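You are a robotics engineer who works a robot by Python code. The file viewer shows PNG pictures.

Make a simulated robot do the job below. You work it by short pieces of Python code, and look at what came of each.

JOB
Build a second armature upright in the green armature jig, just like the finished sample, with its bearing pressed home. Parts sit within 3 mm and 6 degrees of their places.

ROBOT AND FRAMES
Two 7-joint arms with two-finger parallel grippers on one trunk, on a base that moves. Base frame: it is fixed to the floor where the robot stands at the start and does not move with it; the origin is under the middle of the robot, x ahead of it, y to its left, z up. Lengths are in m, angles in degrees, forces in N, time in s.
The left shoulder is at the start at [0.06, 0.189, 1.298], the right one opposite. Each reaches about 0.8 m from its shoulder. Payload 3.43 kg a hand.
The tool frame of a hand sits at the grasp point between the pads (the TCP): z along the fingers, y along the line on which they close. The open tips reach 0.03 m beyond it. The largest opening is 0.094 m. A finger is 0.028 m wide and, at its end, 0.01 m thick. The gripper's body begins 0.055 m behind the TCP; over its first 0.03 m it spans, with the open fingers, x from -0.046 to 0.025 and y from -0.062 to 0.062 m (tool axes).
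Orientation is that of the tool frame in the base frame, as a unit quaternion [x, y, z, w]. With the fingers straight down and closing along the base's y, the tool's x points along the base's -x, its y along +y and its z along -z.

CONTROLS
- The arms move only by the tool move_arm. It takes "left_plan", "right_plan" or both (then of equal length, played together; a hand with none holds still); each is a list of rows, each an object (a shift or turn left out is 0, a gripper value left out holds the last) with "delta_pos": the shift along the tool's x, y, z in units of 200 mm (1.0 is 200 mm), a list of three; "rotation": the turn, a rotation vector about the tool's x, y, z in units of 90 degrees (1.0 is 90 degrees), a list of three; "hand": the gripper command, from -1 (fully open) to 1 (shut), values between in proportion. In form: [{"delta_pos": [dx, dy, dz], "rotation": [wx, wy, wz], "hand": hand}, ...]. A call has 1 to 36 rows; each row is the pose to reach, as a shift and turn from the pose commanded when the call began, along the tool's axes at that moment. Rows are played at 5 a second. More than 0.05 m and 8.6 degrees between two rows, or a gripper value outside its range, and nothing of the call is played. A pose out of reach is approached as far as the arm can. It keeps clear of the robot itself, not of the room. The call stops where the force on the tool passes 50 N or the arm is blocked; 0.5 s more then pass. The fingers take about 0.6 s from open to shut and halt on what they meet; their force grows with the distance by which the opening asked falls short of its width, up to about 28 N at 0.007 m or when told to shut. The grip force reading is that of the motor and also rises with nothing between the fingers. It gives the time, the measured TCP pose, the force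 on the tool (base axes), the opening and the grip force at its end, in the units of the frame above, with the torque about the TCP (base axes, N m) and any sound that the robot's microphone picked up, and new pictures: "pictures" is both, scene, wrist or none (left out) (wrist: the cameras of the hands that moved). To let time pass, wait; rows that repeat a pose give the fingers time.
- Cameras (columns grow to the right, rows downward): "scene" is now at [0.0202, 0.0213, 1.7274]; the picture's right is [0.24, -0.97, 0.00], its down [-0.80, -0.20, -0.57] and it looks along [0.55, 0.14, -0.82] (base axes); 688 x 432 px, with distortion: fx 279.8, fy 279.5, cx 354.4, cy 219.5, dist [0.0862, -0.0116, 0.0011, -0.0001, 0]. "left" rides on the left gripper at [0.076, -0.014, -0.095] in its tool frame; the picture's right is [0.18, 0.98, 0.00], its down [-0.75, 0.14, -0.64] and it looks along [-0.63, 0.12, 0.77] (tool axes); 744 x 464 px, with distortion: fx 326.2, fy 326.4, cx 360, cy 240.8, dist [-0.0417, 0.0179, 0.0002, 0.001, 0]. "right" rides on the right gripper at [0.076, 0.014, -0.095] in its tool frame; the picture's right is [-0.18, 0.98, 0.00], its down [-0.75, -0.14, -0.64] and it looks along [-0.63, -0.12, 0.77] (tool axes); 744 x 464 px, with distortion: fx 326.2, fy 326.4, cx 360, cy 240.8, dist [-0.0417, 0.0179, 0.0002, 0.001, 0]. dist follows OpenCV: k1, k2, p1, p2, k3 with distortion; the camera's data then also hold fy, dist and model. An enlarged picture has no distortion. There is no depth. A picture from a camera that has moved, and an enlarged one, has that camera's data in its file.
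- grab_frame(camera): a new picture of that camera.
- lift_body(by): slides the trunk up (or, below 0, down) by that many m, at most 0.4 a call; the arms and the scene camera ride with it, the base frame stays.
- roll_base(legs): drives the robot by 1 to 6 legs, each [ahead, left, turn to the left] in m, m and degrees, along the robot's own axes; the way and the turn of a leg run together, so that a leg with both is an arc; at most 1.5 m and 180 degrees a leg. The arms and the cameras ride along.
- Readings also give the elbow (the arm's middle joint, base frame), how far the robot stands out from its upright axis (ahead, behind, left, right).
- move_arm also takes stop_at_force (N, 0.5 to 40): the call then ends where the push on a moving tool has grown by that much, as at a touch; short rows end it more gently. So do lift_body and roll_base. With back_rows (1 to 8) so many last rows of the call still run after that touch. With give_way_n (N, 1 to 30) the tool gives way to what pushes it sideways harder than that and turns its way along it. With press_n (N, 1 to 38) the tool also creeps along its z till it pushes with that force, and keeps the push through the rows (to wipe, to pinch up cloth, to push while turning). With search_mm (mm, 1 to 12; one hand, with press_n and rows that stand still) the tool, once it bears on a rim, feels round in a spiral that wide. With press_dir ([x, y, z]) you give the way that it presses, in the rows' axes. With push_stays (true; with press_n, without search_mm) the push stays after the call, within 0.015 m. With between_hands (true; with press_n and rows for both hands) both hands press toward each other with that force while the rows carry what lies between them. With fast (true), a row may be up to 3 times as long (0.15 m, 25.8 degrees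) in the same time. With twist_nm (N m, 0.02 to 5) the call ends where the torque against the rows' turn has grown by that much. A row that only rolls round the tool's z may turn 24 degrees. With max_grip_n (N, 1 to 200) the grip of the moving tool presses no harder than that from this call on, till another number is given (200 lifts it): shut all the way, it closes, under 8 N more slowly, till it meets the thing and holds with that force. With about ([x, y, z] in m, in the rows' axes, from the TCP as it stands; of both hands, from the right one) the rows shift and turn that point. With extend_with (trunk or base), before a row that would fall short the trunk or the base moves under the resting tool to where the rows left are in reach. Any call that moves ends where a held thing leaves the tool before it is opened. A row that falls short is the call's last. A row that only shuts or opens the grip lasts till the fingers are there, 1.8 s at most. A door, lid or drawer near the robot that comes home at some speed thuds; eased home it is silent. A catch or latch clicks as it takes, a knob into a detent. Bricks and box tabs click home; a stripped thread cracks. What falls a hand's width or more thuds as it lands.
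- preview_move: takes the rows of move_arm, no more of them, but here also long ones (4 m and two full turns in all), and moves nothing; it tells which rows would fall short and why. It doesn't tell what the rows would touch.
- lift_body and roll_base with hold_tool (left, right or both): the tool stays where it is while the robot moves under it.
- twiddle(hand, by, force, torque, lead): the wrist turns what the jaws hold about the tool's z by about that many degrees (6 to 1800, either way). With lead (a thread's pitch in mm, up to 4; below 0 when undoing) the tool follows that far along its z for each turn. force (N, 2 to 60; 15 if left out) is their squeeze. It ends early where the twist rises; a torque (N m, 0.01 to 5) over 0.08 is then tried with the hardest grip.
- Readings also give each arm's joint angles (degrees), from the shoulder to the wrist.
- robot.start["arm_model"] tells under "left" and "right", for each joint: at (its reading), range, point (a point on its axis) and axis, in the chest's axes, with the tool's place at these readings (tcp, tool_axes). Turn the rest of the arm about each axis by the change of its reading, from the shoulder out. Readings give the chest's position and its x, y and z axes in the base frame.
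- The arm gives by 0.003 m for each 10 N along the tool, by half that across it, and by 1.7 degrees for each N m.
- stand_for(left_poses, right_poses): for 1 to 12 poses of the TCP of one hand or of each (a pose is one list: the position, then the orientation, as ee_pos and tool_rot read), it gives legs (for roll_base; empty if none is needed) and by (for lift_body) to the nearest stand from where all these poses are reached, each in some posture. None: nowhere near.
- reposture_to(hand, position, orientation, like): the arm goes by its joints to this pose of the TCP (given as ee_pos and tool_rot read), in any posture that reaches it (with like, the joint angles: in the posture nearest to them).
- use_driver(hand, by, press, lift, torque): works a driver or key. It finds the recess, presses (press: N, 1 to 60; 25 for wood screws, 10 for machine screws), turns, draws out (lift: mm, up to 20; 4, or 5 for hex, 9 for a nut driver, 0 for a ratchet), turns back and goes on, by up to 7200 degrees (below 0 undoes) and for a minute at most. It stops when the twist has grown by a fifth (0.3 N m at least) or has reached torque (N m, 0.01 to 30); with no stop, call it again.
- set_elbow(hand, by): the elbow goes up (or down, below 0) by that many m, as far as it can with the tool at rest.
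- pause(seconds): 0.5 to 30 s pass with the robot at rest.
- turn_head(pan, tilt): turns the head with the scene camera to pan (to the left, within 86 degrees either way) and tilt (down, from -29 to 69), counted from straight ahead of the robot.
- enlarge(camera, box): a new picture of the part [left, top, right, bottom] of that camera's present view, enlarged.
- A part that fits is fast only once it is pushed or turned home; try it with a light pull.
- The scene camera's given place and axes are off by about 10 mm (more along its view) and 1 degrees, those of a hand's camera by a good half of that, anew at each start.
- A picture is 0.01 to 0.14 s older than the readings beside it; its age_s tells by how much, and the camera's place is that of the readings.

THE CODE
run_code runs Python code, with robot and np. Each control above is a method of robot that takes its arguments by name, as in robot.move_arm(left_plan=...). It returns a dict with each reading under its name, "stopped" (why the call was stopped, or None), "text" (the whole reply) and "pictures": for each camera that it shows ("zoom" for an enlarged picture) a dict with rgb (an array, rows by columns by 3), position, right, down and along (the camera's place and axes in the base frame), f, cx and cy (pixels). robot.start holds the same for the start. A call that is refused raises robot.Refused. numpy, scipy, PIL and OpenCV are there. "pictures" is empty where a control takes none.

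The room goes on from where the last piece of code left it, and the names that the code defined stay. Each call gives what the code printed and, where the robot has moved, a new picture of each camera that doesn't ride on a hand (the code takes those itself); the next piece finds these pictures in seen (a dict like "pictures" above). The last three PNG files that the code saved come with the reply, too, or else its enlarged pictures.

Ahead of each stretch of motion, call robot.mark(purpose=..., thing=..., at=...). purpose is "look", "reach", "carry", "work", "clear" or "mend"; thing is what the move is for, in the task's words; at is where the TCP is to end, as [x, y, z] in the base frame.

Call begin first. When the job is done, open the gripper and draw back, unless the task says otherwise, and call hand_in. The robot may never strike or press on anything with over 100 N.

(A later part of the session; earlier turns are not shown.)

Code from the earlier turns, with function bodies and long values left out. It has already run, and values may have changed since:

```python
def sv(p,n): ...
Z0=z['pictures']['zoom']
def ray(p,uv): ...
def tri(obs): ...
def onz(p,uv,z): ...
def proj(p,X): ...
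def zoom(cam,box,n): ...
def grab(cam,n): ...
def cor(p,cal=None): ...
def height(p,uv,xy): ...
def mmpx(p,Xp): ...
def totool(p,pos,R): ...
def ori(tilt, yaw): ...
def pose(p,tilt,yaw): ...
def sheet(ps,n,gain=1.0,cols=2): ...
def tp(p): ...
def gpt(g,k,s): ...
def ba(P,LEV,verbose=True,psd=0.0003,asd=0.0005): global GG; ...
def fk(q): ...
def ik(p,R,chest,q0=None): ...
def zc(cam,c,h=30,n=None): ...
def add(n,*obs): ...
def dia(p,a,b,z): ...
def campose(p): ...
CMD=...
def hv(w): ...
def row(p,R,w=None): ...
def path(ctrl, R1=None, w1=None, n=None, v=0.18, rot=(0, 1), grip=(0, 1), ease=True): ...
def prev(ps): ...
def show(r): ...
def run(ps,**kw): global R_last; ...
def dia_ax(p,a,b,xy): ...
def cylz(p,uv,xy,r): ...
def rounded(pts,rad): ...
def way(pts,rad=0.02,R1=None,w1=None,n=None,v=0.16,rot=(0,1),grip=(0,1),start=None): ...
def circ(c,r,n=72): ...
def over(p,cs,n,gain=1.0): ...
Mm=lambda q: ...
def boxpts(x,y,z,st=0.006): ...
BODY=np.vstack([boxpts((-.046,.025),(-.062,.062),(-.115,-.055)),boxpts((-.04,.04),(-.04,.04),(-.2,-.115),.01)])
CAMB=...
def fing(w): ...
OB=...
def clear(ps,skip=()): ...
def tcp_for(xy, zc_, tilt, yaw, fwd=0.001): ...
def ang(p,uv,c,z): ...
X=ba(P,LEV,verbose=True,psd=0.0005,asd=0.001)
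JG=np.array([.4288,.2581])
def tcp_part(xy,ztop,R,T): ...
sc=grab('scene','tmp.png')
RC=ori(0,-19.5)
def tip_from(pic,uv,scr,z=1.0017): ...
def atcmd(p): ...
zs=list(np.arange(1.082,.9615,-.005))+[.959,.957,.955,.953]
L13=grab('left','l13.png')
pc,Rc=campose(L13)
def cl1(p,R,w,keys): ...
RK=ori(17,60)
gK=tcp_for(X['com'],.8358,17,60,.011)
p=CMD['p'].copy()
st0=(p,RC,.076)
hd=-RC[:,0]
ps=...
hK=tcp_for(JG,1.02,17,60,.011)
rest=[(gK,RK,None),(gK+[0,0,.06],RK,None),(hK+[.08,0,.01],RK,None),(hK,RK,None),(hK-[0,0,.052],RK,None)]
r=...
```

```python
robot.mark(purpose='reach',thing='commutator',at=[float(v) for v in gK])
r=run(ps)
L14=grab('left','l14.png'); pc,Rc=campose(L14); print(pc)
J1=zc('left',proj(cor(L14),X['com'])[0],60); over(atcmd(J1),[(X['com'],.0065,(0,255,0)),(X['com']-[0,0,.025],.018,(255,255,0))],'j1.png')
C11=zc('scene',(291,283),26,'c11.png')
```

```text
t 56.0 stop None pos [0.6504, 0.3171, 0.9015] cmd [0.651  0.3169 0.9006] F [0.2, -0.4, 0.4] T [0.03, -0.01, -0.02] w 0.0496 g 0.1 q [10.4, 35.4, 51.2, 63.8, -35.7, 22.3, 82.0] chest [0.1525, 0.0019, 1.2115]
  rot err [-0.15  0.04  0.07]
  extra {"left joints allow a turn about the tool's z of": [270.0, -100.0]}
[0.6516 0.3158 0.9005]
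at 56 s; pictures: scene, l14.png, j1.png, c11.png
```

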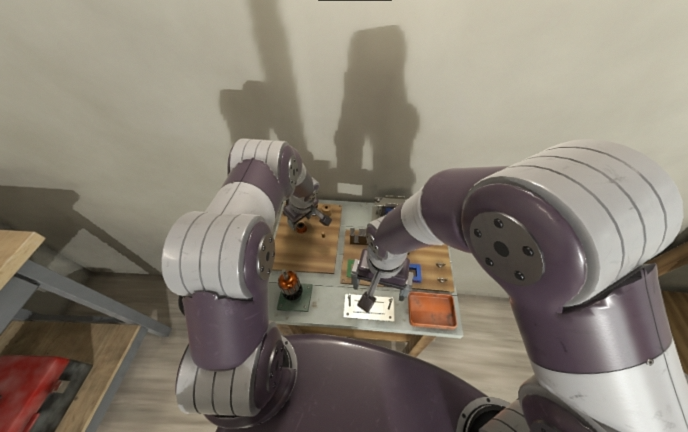

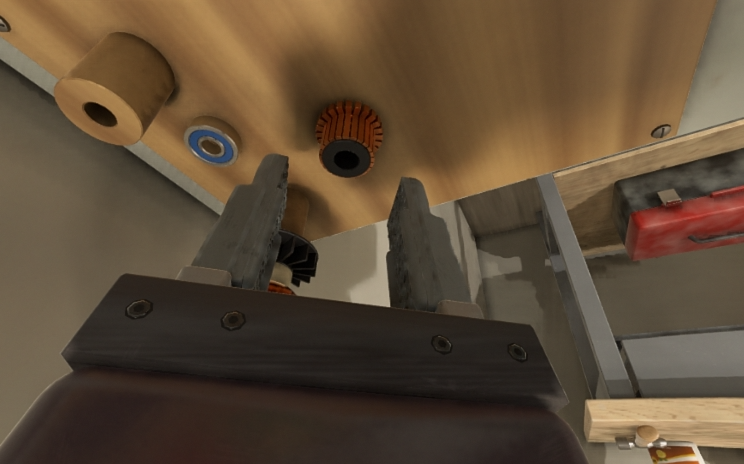

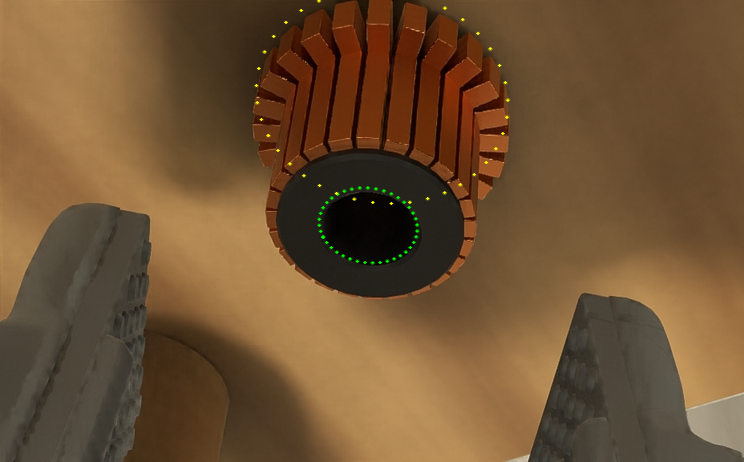

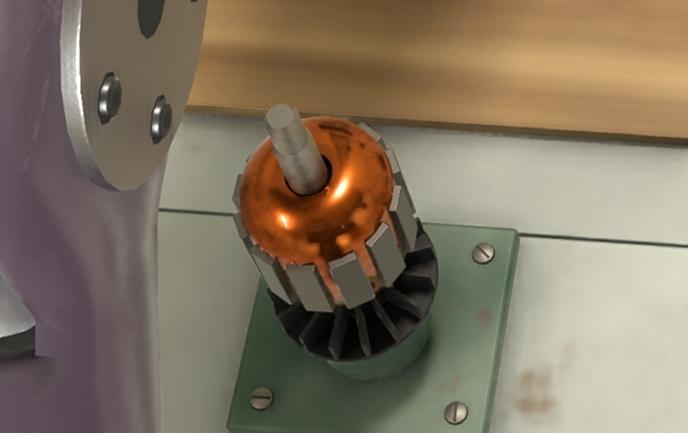

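```python
tip,_=tip_from(C11,(279.5,116),{'s_fr':(483.5,253),'s_nr':(456,412.5),'s_nl':(261.5,398.5)});print(tip,_)
J2=zc('left',(210,145),45); over(atcmd(J2),[(X['brg'],.0145,(0,255,0)),(X['brg'],.0055,(255,0,0))],'j2.png')
ps=way([gK],R1=RK,w1=.044,n=4,grip=(.5,1))+[(gK,RK,0.0),(gK,RK,0.0)]
r=run(ps); CMD['w']=r['left_gripper_width']
L15=grab('left','l15.png'); pc,Rc=campose(L15); print(pc)
J3=zc('left',proj(cor(L15),X['com'])[0],60); over(atcmd(J3),[(X['com'],.0065,(0,255,0))],'j3.png',1.3)
```

```text
[0.4295 0.258  1.0017] [0.0001 0.0001 0.    ]
t 57.9 stop None pos [0.6513, 0.3168, 0.8683] cmd [0.651  0.3169 0.8686] F [0.0, -1.0, 0.4] T [0.0, 0.01, -0.02] w 0.0269 g 27.2 q [10.4, 40.3, 53.1, 58.9, -39.0, 20.5, 85.5] chest [0.1525, 0.002, 1.2115]
  rot err [-0.13 -0.19 -0.11]
  extra {'left_mean force': [-0.25, 0.11, 0.15], 'right_mean force': [0.42, -0.21, 0.0], "left joints allow a turn about the tool's z of": [280.0, -100.0]}
[0.6519 0.3157 0.8678]
at 58 s; pictures: scene, j2.png, l15.png, j3.png
```

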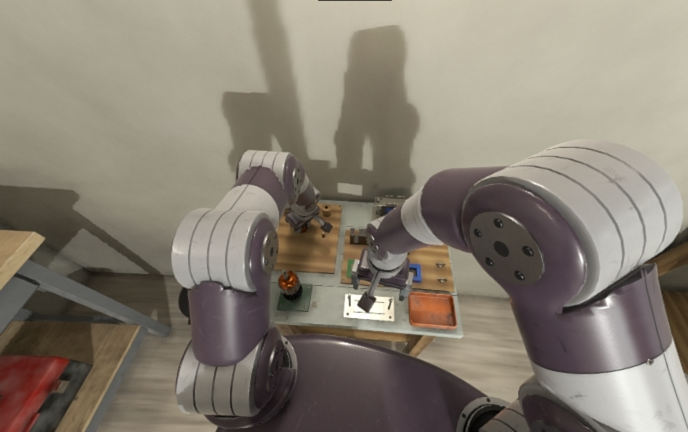

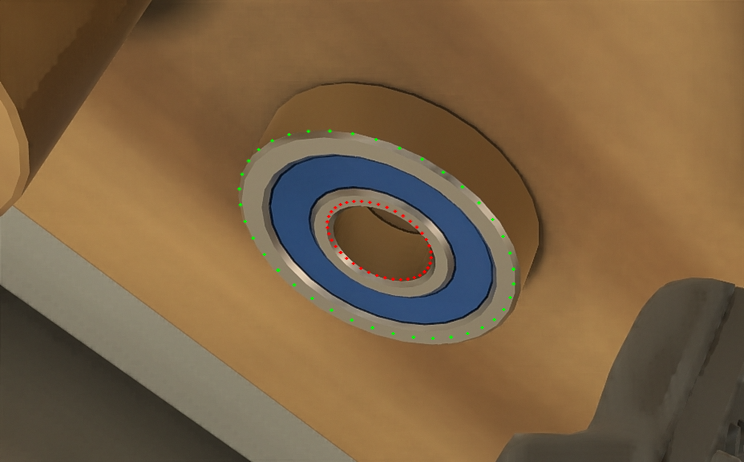

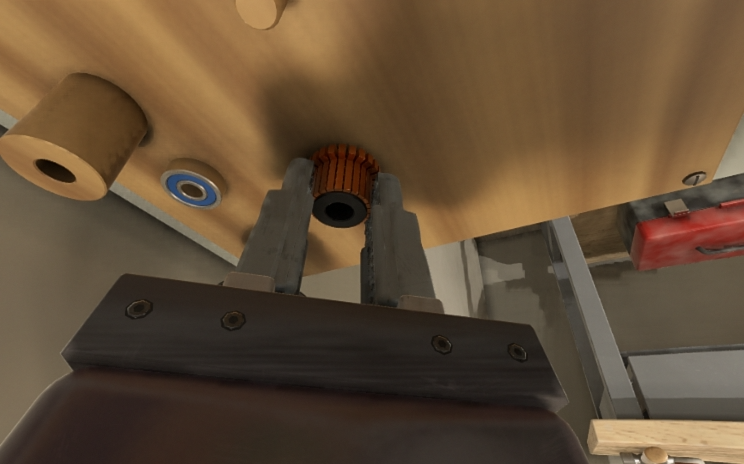

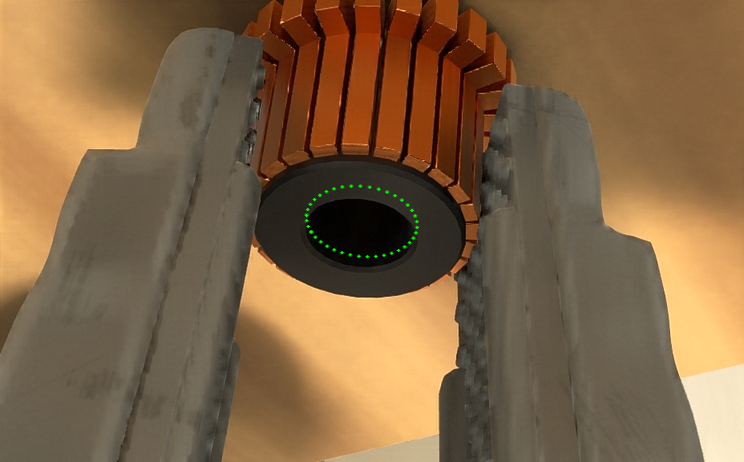

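```python
def in_tool(pic,uv,R,dz):
    q=cor(tp(pic));o,d=ray(q,uv);up=R.T@[0,0,1.];return o+d*(dz-o@up)/(d@up)
KT=in_tool(J3,(360,232),RK,.8516-.8682);print(KT,RK@KT)
hK=tcp_part(tip,1.0017+.014+.025,RK,KT)
ps=way([gK+[0,0,.05],hK+[.075,.02,.012],hK+[0,0,.012],hK],[.035,.04,(.03,.011)],RK,n=14)
rest=[(tcp_part(tip,.9847,RK,KT),RK,None)]
clear(ps+rest,skip=('com',)); r=prev(ps+rest)
if 'short' not in r['text']:
    robot.mark(purpose='carry',thing='commutator',at=[float(v) for v in rest[0][0]])
    r=run(ps)
    L16=grab('left','l16.png'); pc,Rc=campose(L16); print(pc,pc+Rc@KT)
    J4=zc('left',(345,150),85); over(atcmd(J4),[(CMD['p']+RK@KT,.0065,(0,255,0)),([tip[0],tip[1],.9847],.006,(255,0,0))],'j4.png',1.2)
    C12=zc('scene',proj(cor(sc),[*JG,.97])[0],30,'c12.png')
```

```text
[-0.0025  0.0001  0.0181] [ 0.0038  0.0067 -0.0166]
{('body', 'sample'): (21, 1.0), ('fing', 'shaft'): (6, 15.0), ('fing', 'sample'): (28, 1.0), ('fing', 'core'): (9, 15.0), ('fing', 'board'): (14, 1.0)}
every row is in reach
t 61.1 stop None pos [0.4256, 0.2517, 1.0582] cmd [0.4257 0.2512 1.0573] F [0.2, -0.1, -0.3] T [0.0, 0.0, 0.01] w 0.0269 g 28.2 q [2.7, -18.9, 45.8, 130.9, -49.1, 19.2, 103.4] chest [0.1518, 0.0015, 1.2161]
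  rot err [-0.01  0.25  0.11]
  extra {"left joints allow a turn about the tool's z of": [300.0, -70.0]}
[0.426  0.2505 1.0572] [0.4298 0.2572 1.0406]
at 61 s; pictures: scene, l16.png, j4.png, c12.png
```

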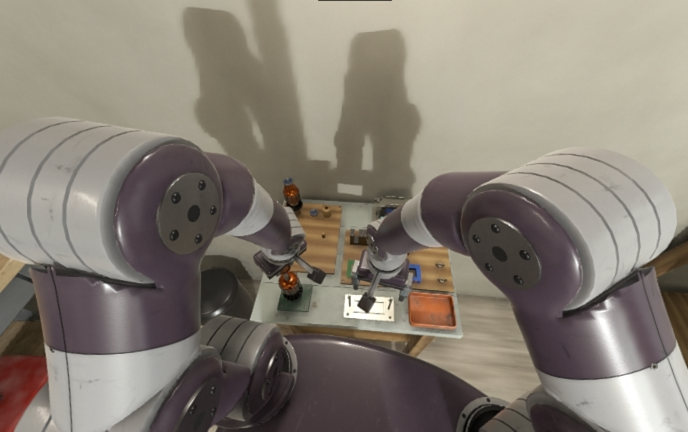

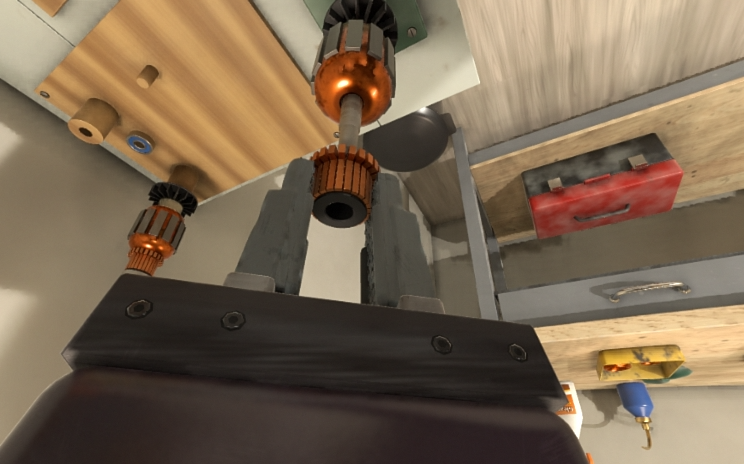

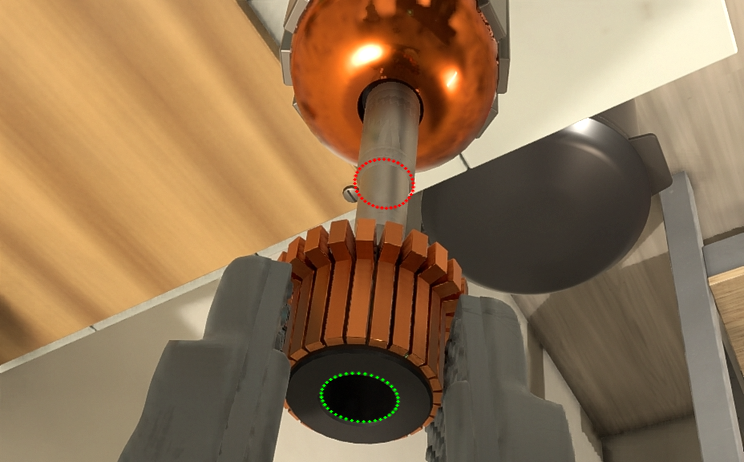

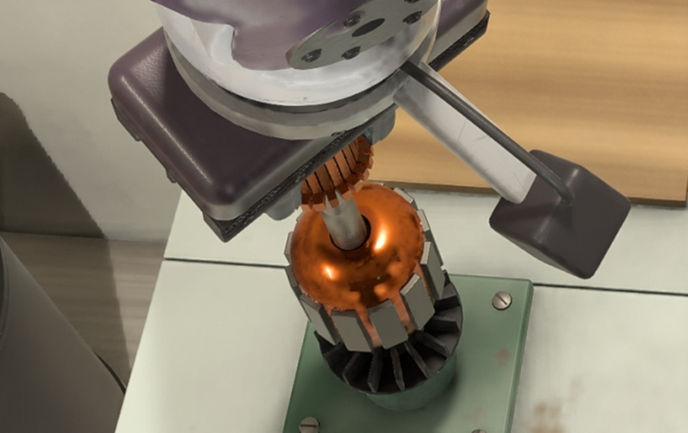

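```python
J5=zc('left',(352,115),38); over(atcmd(J5),[([tip[0],tip[1],.9597],.0075,(0,255,0)),([tip[0],tip[1],.9847],.006,(255,0,0)),(X['b_screw'],.0036,(255,255,0))],'j5.png',1.2)
```

```text
at 61 s; pictures: j5.png
```

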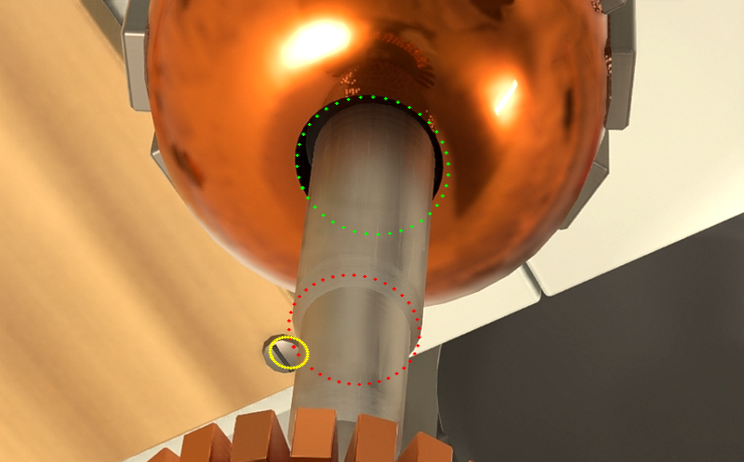

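```python
p=CMD['p'].copy()
ps=[(p-[.0006*min(1,d/.03),0,d],RK,None) for d in list(np.arange(.005,.051,.005))+[.054,.056,.058,.060]]
r=run(ps,stop_at_force=6)
L17=grab('left','l17.png'); pc,Rc=campose(L17); print(pc,pc+Rc@KT)
J6=zc('left',(345,180),85,'j6.png')
```

```text
t 64.6 stop stopped in row 14 (left hand): the force on the tool changed by as much as was asked; the commanded pose now lies on the row's line, as far along as the tool got pos [0.4256, 0.2512, 1.0011] cmd [0.4254 0.2511 1.0004] F [-0.2, 0.2, -0.2] T [0.01, -0.03, 0.03] w 0.0269 g 28.0 q [2.8, -14.2, 59.6, 123.6, -83.5, 14.5, 139.1] chest [0.1518, 0.0013, 1.2142]
  rot err [0. 0. 0.]
  extra {"left joints allow a turn about the tool's z of": [40.0, -40.0], 'stopped in row 14 (left hand)': "the force on the tool changed by as much as was asked; the commanded pose now lies on the row's line, as far along as the tool got"}
[0.4251 0.251  0.9997] [0.4289 0.2578 0.9831]
at 65 s; pictures: scene, l17.png, j6.png
```

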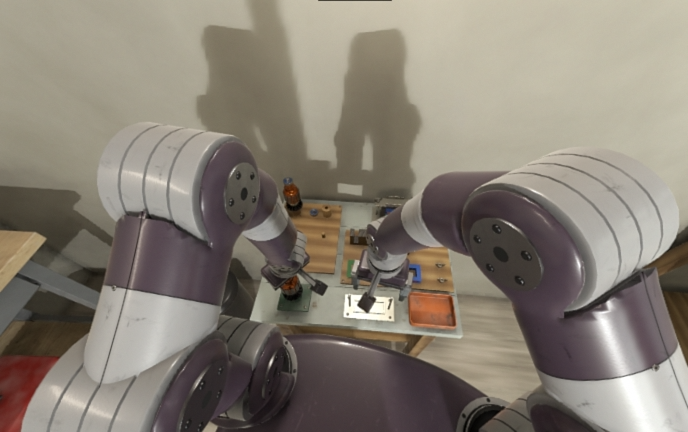

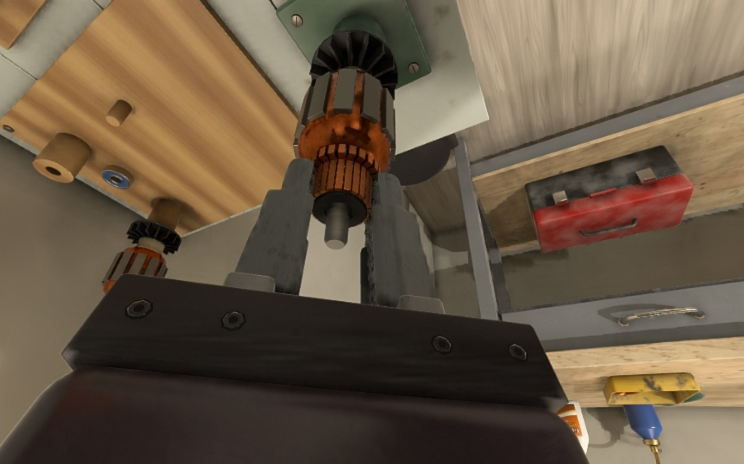

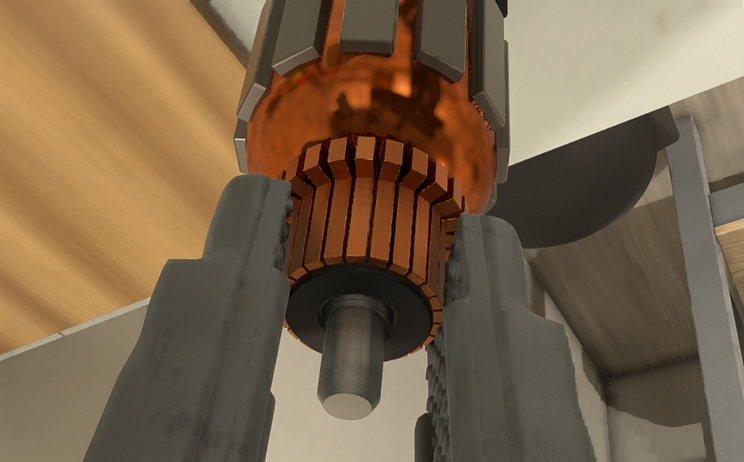

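```python
print('tip',height(cor(J6),(347.5,406),(pc+Rc@KT)[:2]))
CMD['p']=np.array([.4251,.2512,1.0002]);CMD['R']=RK
OB['com']=(*JG,.014,.96,.9845)
RB=ori(20,95);gB=tcp_for([.7305,.3049],.8283,20,95,.005)
p=CMD['p'].copy();st0=(p,RK,.044)
ps=way([p+[0,0,.06],[.52,.255,1.05],gB+[-.01,-.008,.085],gB+[0,0,.028]],[(.018,.03),.04,.03],RB,None,rot=(.25,.8),start=st0,n=17)
RB2=ori(20,60);hB=tcp_for(JG,1.013,20,60,.005)
rest=[(gB,RB,None),(gB+[0,0,.06],RB,None),(hB+[.08,0,.012],RB2,None),(hB,RB2,None),(hB-[0,0,.03],RB2,None)]
clear([st0]+ps+rest); r=prev([st0]+ps+rest)
```

```text
tip [0.4291 0.2577 1.001 ]
{('body', 'sample'): (12, 18.3), ('body', 'sampletop'): (22, 18.0), ('fing', 'shaft'): (15, 1.0), ('fing', 'sample'): (16, 18.0), ('fing', 'sampletop'): (26, 18.0), ('fing', 'holder'): (16, 19.0), ('fing', 'core'): (7, 1.0), ('fing', 'com'): (8, 1.0), ('fing', 'board'): (2, 19.0)}
every row is in reach
at 65 s; pictures: scene
```

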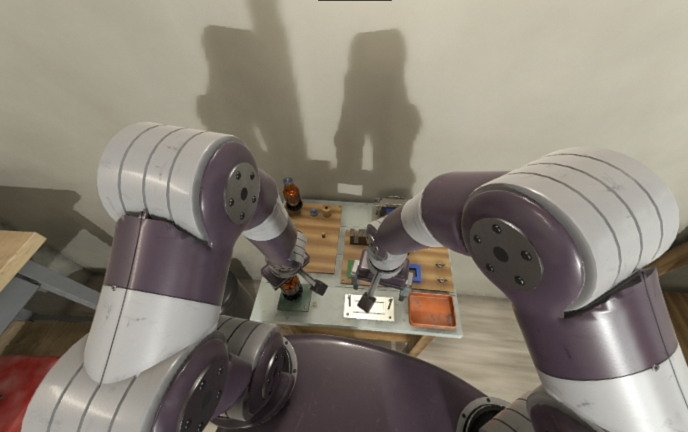

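```python
tb=onz(cor(Z0),(368,142),.82);tt=onz(cor(Z0),(375,105),.88);print(tb,tt)
OB['trafo']=(tb[0]+.03,tb[1]-.03,.04,.82,.92)
ps=way([p+[0,0,.06],[.52,.255,1.05],gB+[-.01,-.012,.085],gB+[0,-.002,.028]],[(.018,.03),.04,.03],RB,None,rot=(.25,.8),start=st0,n=18)
clear([st0]+ps+rest[:1])
if cl1(gB,RB,.044,['trafo'])[0]>10:
    robot.mark(purpose='clear',thing='commutator',at=[float(v) for v in p])
    r=run([st0])
    robot.mark(purpose='reach',thing='bearing',at=[float(v) for v in gB])
    r=run(ps)
    L18=grab('left','l18.png'); pc,Rc=campose(L18); print(pc)
    K1=zc('left',proj(cor(L18),X['brg'])[0],60); over(atcmd(K1),[(X['brg'],.0145,(0,255,0)),(X['brg'],.0055,(255,0,0))],'k1.png')
    C13=zc('scene',(291,280),26,'c13.png')
```

```text
[0.7596 0.0981 0.82  ] [0.7817 0.0969 0.88  ]
{('body', 'sample'): (12, 20.0), ('body', 'sampletop'): (22, 20.0), ('fing', 'shaft'): (15, 1.0), ('fing', 'sample'): (16, 20.0), ('fing', 'sampletop'): (26, 20.0), ('fing', 'holder'): (16, 20.0), ('fing', 'core'): (7, 1.0), ('fing', 'com'): (8, 1.0), ('fing', 'board'): (2, 20.0)}
t 65.3 stop None pos [0.4248, 0.2509, 0.9998] cmd [0.4251 0.2512 1.0002] F [-0.9, -0.5, 0.1] T [0.01, -0.02, -0.02] w 0.0439 g 0.0 q [2.7, -14.0, 59.3, 123.7, -83.3, 14.5, 139.1] chest [0.1516, 0.0012, 1.2143]
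  rot err [ 0.15  0.23 -0.04]
  extra {'left_mean force': [0.31, -0.22, 0.05], 'right_mean force': [-0.03, -0.11, 0.01], "left joints allow a turn about the tool's z of": [40.0, -40.0]}
t 69.3 stop None pos [0.7318, 0.2998, 0.8891] cmd [0.7307 0.3008 0.8893] F [-0.5, -0.2, -0.8] T [-0.03, 0.02, 0.02] w 0.0439 g 0.1 q [4.4, 74.2, 5.9, 56.1, -27.9, 47.6, 110.4] chest [0.1536, 0.0022, 1.2181]
  rot err [0.13 0.18 0.05]
  extra {"left joints allow a turn about the tool's z of": [280.0, -60.0]}
[0.7312 0.2996 0.8887]
at 69 s; pictures: scene, l18.png, k1.png, c13.png
```

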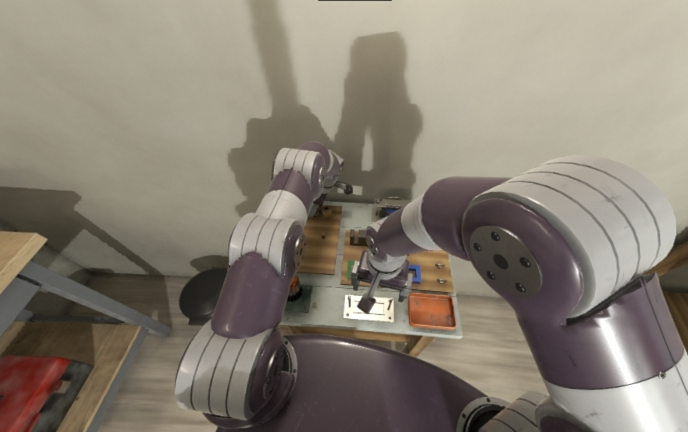

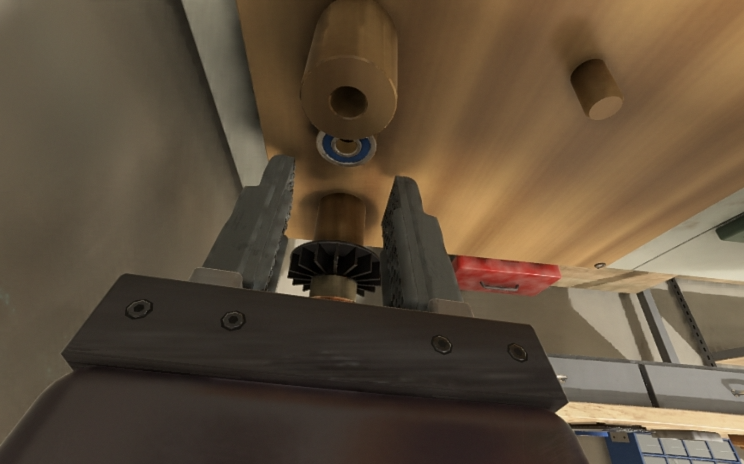

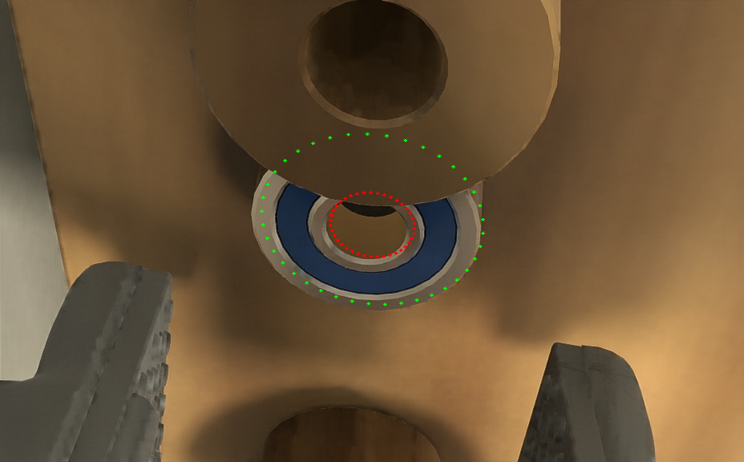

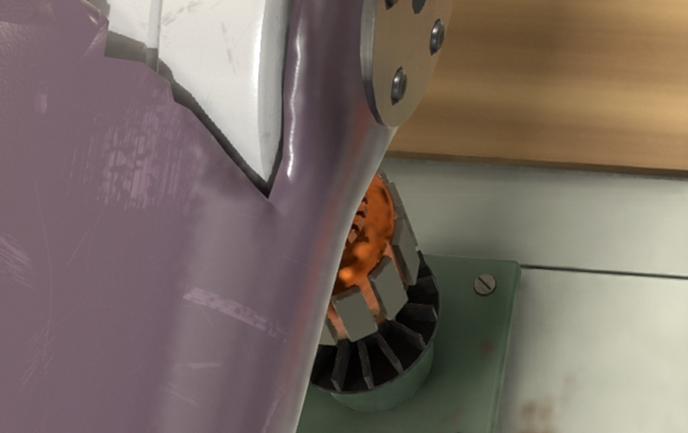

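```python
print(onz(cor(atcmd(K1)),(366.5,226),X['brg'][2]))
gB=tcp_for([.7312,.3050],.8285,20,95,.005)
ps=way([gB],R1=RB,w1=.04,n=5,grip=(.5,1))+[(gB,RB,0.0),(gB,RB,0.0)]
r=run(ps); CMD['w']=r['left_gripper_width']
L19=grab('left','l19.png'); pc,Rc=campose(L19); print(pc)
K2=zc('left',(345,180),60,'k2.png')
B10=zc('right',(615,285),50,'b10.png')
```

```text
[0.7311 0.305  0.8359]
t 71.4 stop None pos [0.7312, 0.3028, 0.8603] cmd [0.7314 0.3029 0.8615] F [0.9, -0.1, -0.3] T [-0.01, 0.01, 0.01] w 0.0287 g 28.1 q [4.5, 78.9, 5.8, 52.4, -28.4, 46.6, 110.9] chest [0.1537, 0.0022, 1.2181]
  rot err [ 0.22 -0.05  0.01]
  extra {'left_mean force': [-0.21, 0.29, 0.39], 'right_mean force': [-0.29, -0.07, 0.25], "left joints allow a turn about the tool's z of": [280.0, -60.0]}
[0.7321 0.3026 0.8603]
at 71 s; pictures: scene, l19.png, k2.png, b10.png
```

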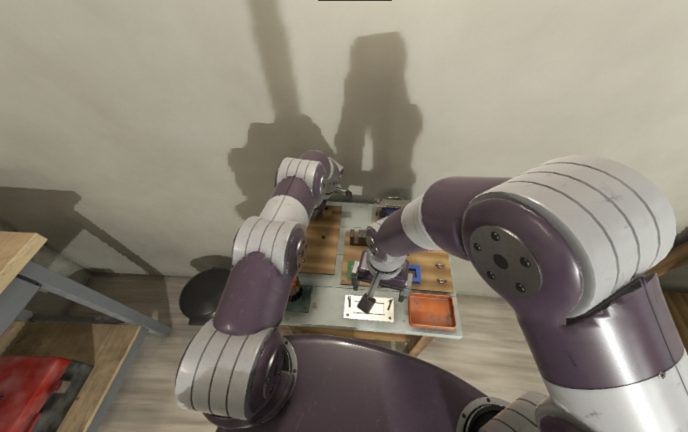

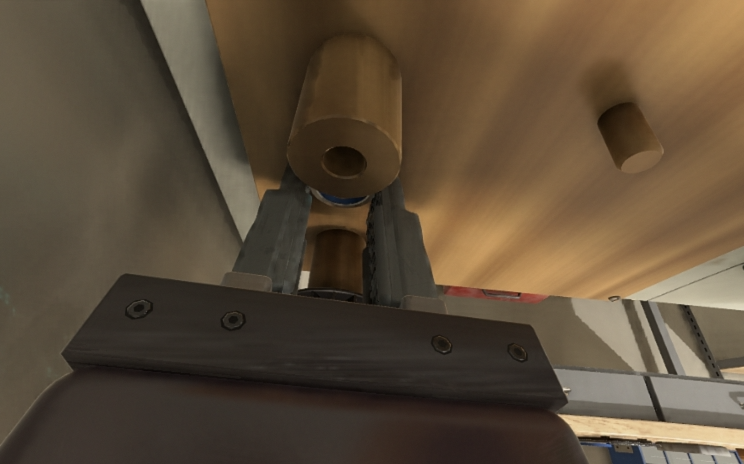

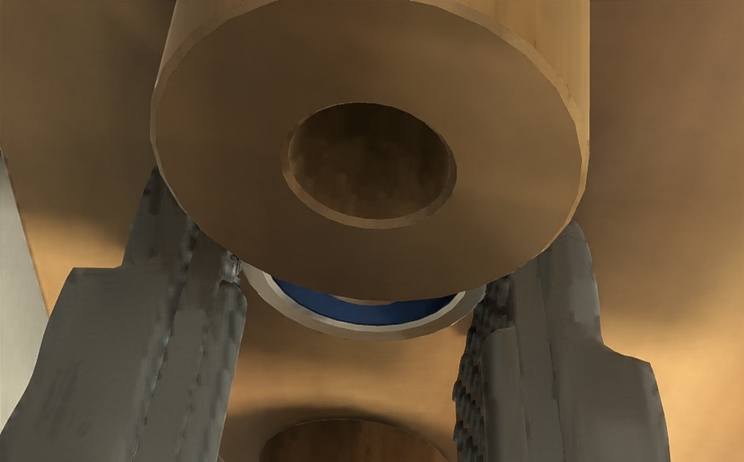

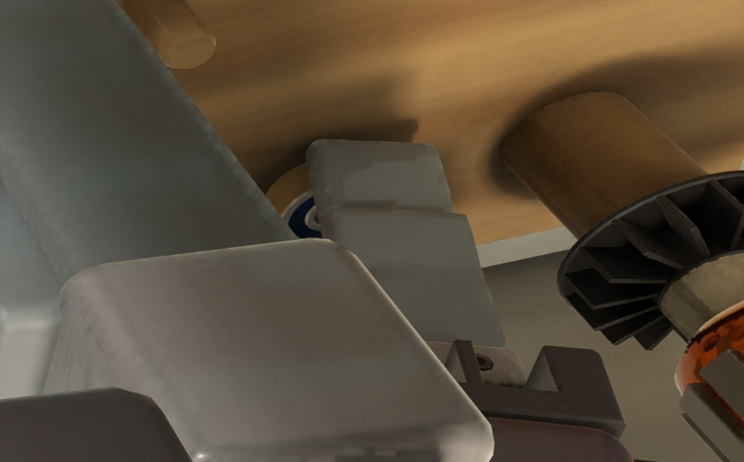

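```python
BT=RB.T@(np.array([.7312,.305,.8359])-np.array([.7314,.3029,.8608]));print(BT)
tip=np.array([.4292,.2579,1.0013])
hB=tcp_part(tip,1.0013+.02+.009,RB2,BT)
ps=way([gB+[0,-.002,.075],hB+[.09,0,.01],hB+[0,0,.01],hB],[.03,.05,(.03,.009)],RB2,n=17,rot=(.3,.8))
rest=[(tcp_part(tip,.99,RB2,BT),RB2,None)]
clear(ps+rest); r=prev(ps+rest)
if 'short' not in r['text']:
    robot.mark(purpose='carry',thing='bearing',at=[float(v) for v in tcp_part(tip,.9935,RB2,BT)])
    r=run(ps)
    L20=grab('left','l20.png'); pc,Rc=campose(L20); print(pc,pc+Rc@BT)
    K3=zc('left',(345,160),62); bp=CMD['p']+RB2@BT; over(atcmd(K3),[(bp,.0145,(0,255,0)),(bp,.0055,(0,255,0)),(tip,.00375,(255,0,0))],'k3.png')
    sv(K3,'k3r.png')
```

```text
[0.0065 0.     0.0241]
{('body', 'sample'): (12, 1.0), ('body', 'sampletop'): (22, 1.0), ('fing', 'shaft'): (7, 18.0), ('fing', 'sample'): (14, 1.0), ('fing', 'sampletop'): (24, 1.0), ('fing', 'holder'): (14, 1.0), ('fing', 'core'): (22, 18.0), ('fing', 'com'): (0, 18.0), ('fing', 'board'): (6, 1.0)}
every row is in reach
t 75.2 stop None pos [0.4281, 0.256, 1.0559] cmd [0.4282 0.2561 1.0552] F [1.0, -0.8, 0.2] T [0.0, 0.01, 0.0] w 0.0287 g 27.9 q [1.9, -15.0, 43.5, 133.3, -66.7, 18.3, 121.9] chest [0.1511, 0.0002, 1.218]
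  rot err [-0.13  0.24  0.08]
  extra {"left joints allow a turn about the tool's z of": [320.0, -50.0]}
[0.4289 0.2552 1.054 ] [0.4298 0.2569 1.0291]
at 75 s; pictures: scene, l20.png, k3.png, k3r.png
```

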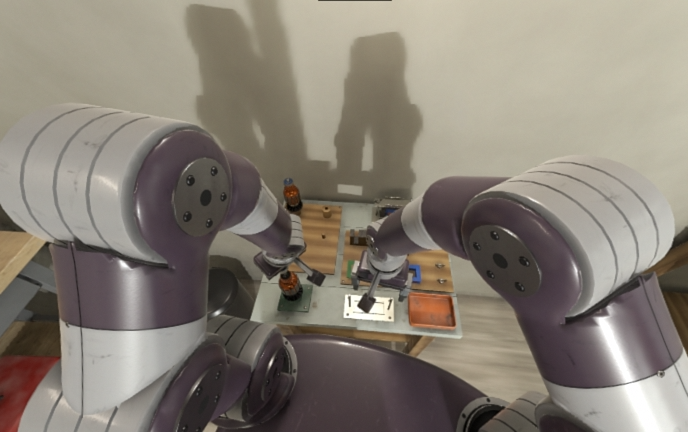

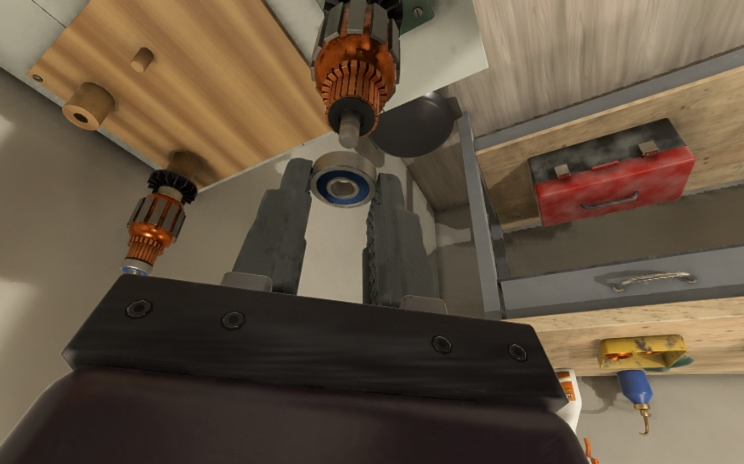

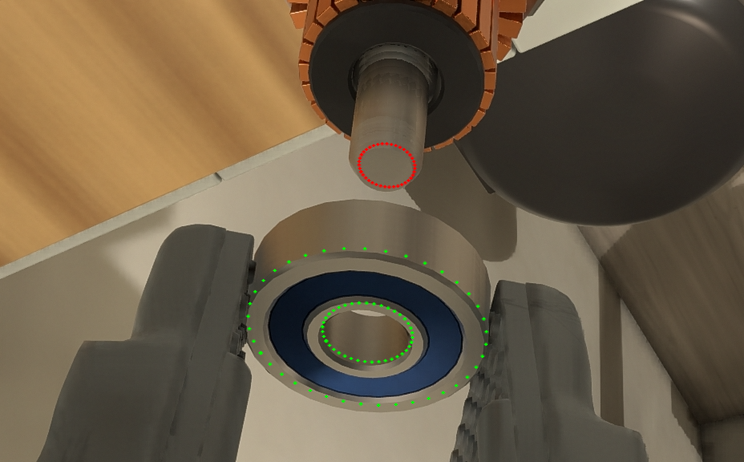

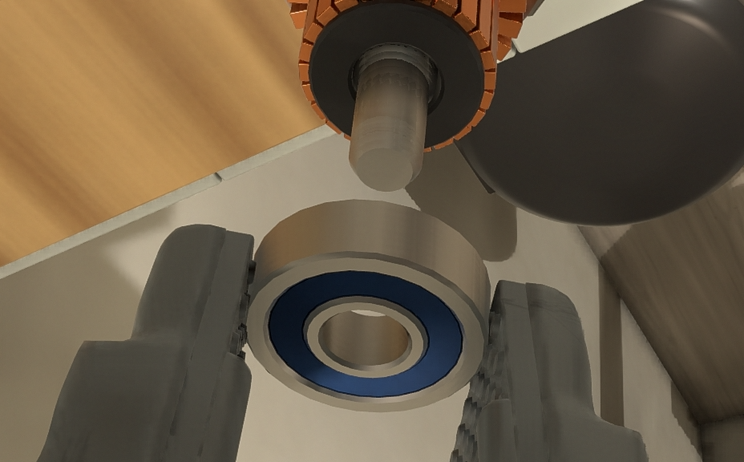

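```python
p=CMD['p'].copy()+[.0002,-.0001,0]; pB=p.copy()
ps=[(p-[0,0,d],RB2,None) for d in [.005,.010,.015,.019,.022,.025,.028,.031,.033,.035,.037,.039]]
r=run(ps,stop_at_force=6)
L21=grab('left','l21.png'); pc,Rc=campose(L21); print(pc,pc+Rc@BT)
K4=zc('left',(345,160),62,'k4.png')
```

```text
t 78.3 stop stopped in row 12 (left hand): the force on the tool changed by as much as was asked; the commanded pose now lies on the row's line, as far along as the tool got pos [0.4279, 0.2573, 1.0185] cmd [0.4277 0.2557 1.0186] F [0.3, 0.8, -1.0] T [0.0, -0.03, -0.01] w 0.0287 g 27.7 q [1.9, -12.6, 52.8, 128.6, -89.7, 16.8, 146.1] chest [0.1512, 0.0002, 1.2161]
  rot err [0. 0. 0.]
  extra {"left joints allow a turn about the tool's z of": [40.0, -40.0], 'heard': 'snap', 'stopped in row 12 (left hand)': "the force on the tool changed by as much as was asked; the commanded pose now lies on the row's line, as far along as the tool got"}
[0.4274 0.2541 1.0187] [0.4285 0.2559 0.9938]
at 78 s; pictures: scene, l21.png, k4.png
```

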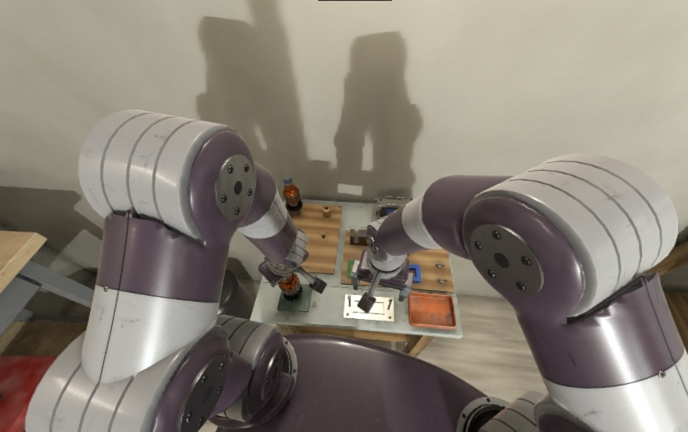

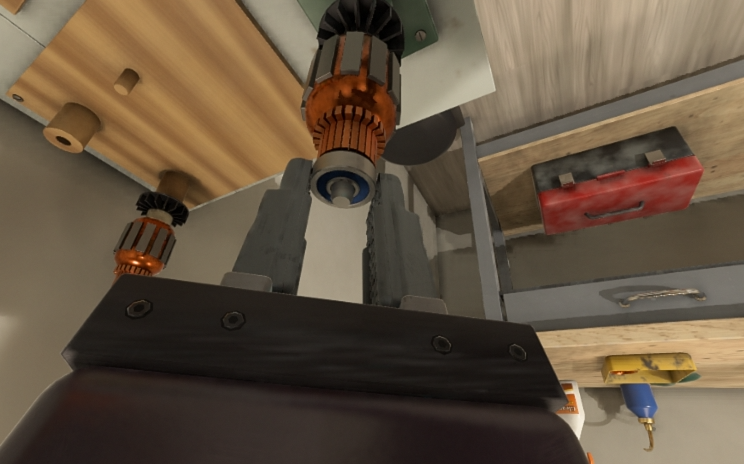

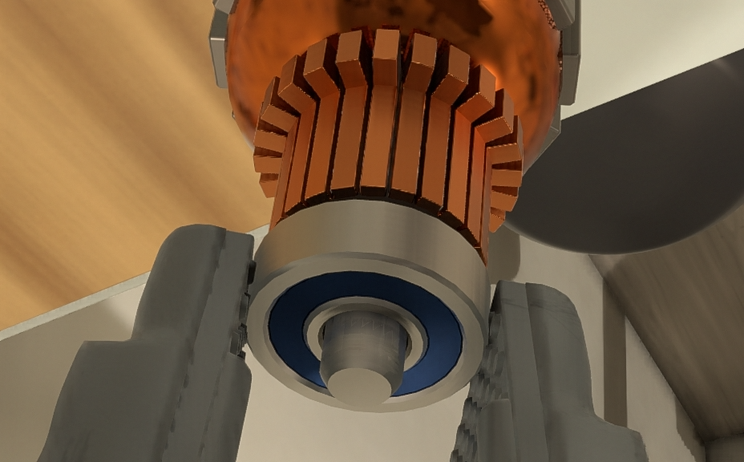

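```python
def protrusion(pic,uvb,uvt):
    q=cor(atcmd(pic)); b=onz(q,uvb,(CMD['p']+CMD['R']@BT)[2]); return (height(q,uvt,b[:2])-b)*1000
CMD['p']=np.array([pB[0],pB[1],1.0187]);CMD['R']=RB2
print('protrusion',protrusion(K4,(366.5,336.5),(359,388)),'sample',(X['samtop']-X['sambrg'])*1000)
robot.mark(purpose='work',thing='bearing',at=[float(v) for v in CMD['p']])
p=CMD['p'].copy()
r=run([(p,RB2,None)]*7,press_n=20,press_dir=[float(v) for v in RB2.T@[0,0,-1.]])
L22=grab('left','l22.png'); pc,Rc=campose(L22); print(pc,pc+Rc@BT)
K5=zc('left',(345,160),62,'k5.png')
```

```text
protrusion [ 0.1594 -0.0788  7.916 ] sample [0.335  0.0545 7.422 ]
t 79.9 stop None pos [0.4277, 0.2557, 1.0144] cmd [0.4277 0.2547 1.0139] F [0.7, 0.2, 18.8] T [0.09, 0.05, 0.03] w 0.0279 g 28.2 q [1.4, -13.5, 55.7, 126.8, -90.5, 17.2, 147.4] chest [0.15, -0.0002, 1.2173]
  rot err [0. 0. 0.]
  extra {'left_mean force': [0.19, 0.69, 15.11], 'right_mean force': [0.24, 0.12, 0.2], "left joints allow a turn about the tool's z of": [40.0, -30.0]}
[0.4277 0.2537 1.0134] [0.4289 0.2556 0.9885]
at 80 s; pictures: scene, l22.png, k5.png
```

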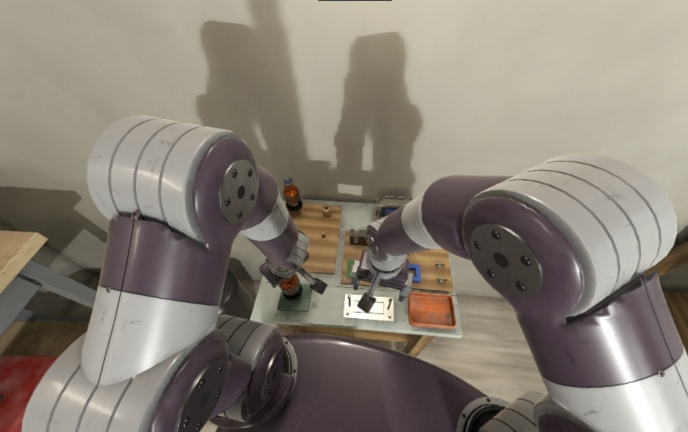

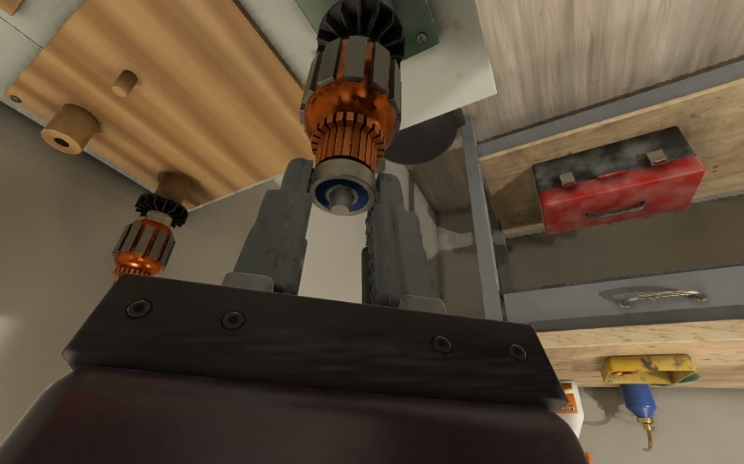

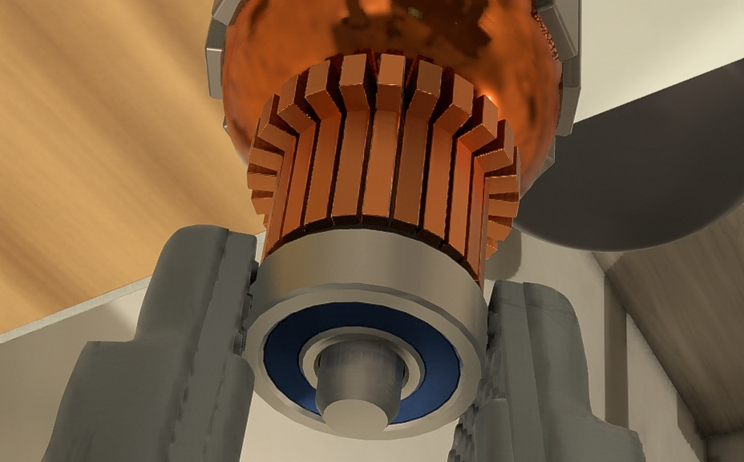

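```python
p=CMD['p'].copy();Rn=CMD['R']
r=run([(p+[0,0,d],Rn,None) for d in(.001,.002,.003,.004,.005)],stop_at_force=5)
L23=grab('left','l23.png'); pc,Rc=campose(L23); print(pc,pc+Rc@BT)
K6=zc('left',(345,160),62,'k6.png')
B11=zc('right',(680,50),50,'b11.png')
```

```text
t 81.1 stop None pos [0.4281, 0.256, 1.0144] cmd [0.4277 0.2547 1.0189] F [-0.3, -0.8, 5.5] T [0.02, 0.03, 0.02] w 0.0279 g 28.0 q [1.6, -13.2, 55.1, 127.1, -90.2, 17.0, 146.9] chest [0.1505, 0.0002, 1.2171]
  rot err [-0.32  0.1  -0.07]
  extra {"left joints allow a turn about the tool's z of": [40.0, -30.0]}
[0.4275 0.2545 1.0137] [0.4286 0.2563 0.9888]
at 81 s; pictures: scene, l23.png, k6.png, b11.png
```

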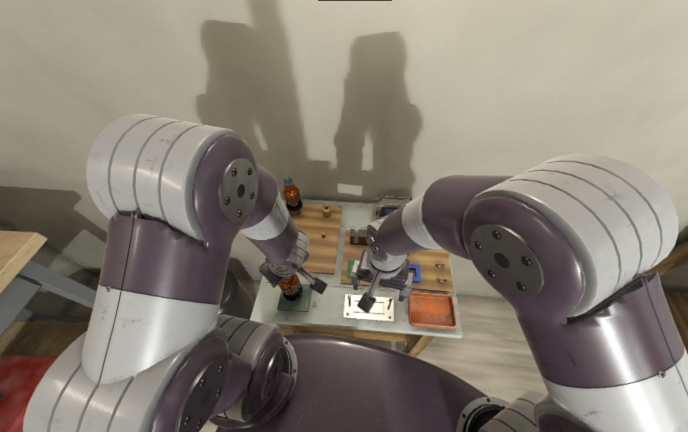

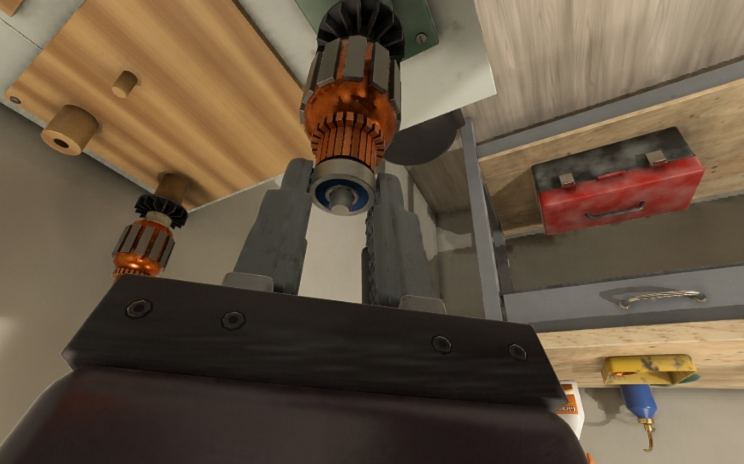

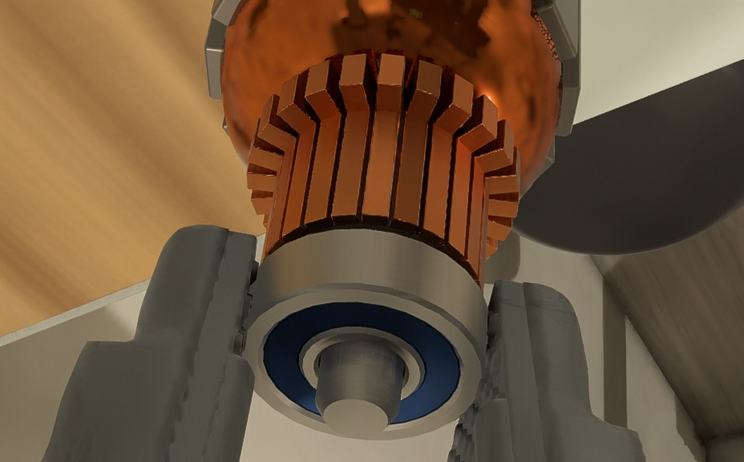

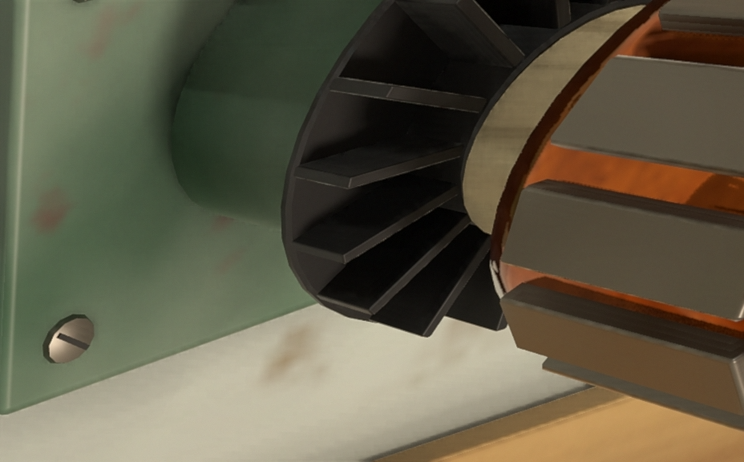

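```python
CMD['p']=np.array([.4277,.2552,1.012]);p=CMD['p'].copy();Rn=CMD['R']
r=run([(p+[0,0,d],Rn,None) for d in(.002,.004,.004,.004)])
L24=grab('left','l24.png'); pc,Rc=campose(L24); print(pc)
K7=zc('left',(345,160),62,'k7.png')
B12=zc('right',(680,50),50,'b12.png')
```

```text
t 82.0 stop None pos [0.4282, 0.2545, 1.0152] cmd [0.4277 0.2552 1.016 ] F [0.5, 0.2, -8.2] T [0.0, 0.0, 0.0] w 0.0279 g 28.3 q [1.8, -12.8, 54.4, 127.4, -89.8, 16.8, 146.3] chest [0.1516, 0.002, 1.2161]
  rot err [-0.37  0.46 -0.12]
  extra {'left_mean force': [-0.12, -0.16, -8.13], 'right_mean force': [-0.04, -0.11, -0.1], "left joints allow a turn about the tool's z of": [40.0, -40.0]}
[0.4282 0.2549 1.0127]
at 82 s; pictures: scene, l24.png, k7.png, b12.png
```

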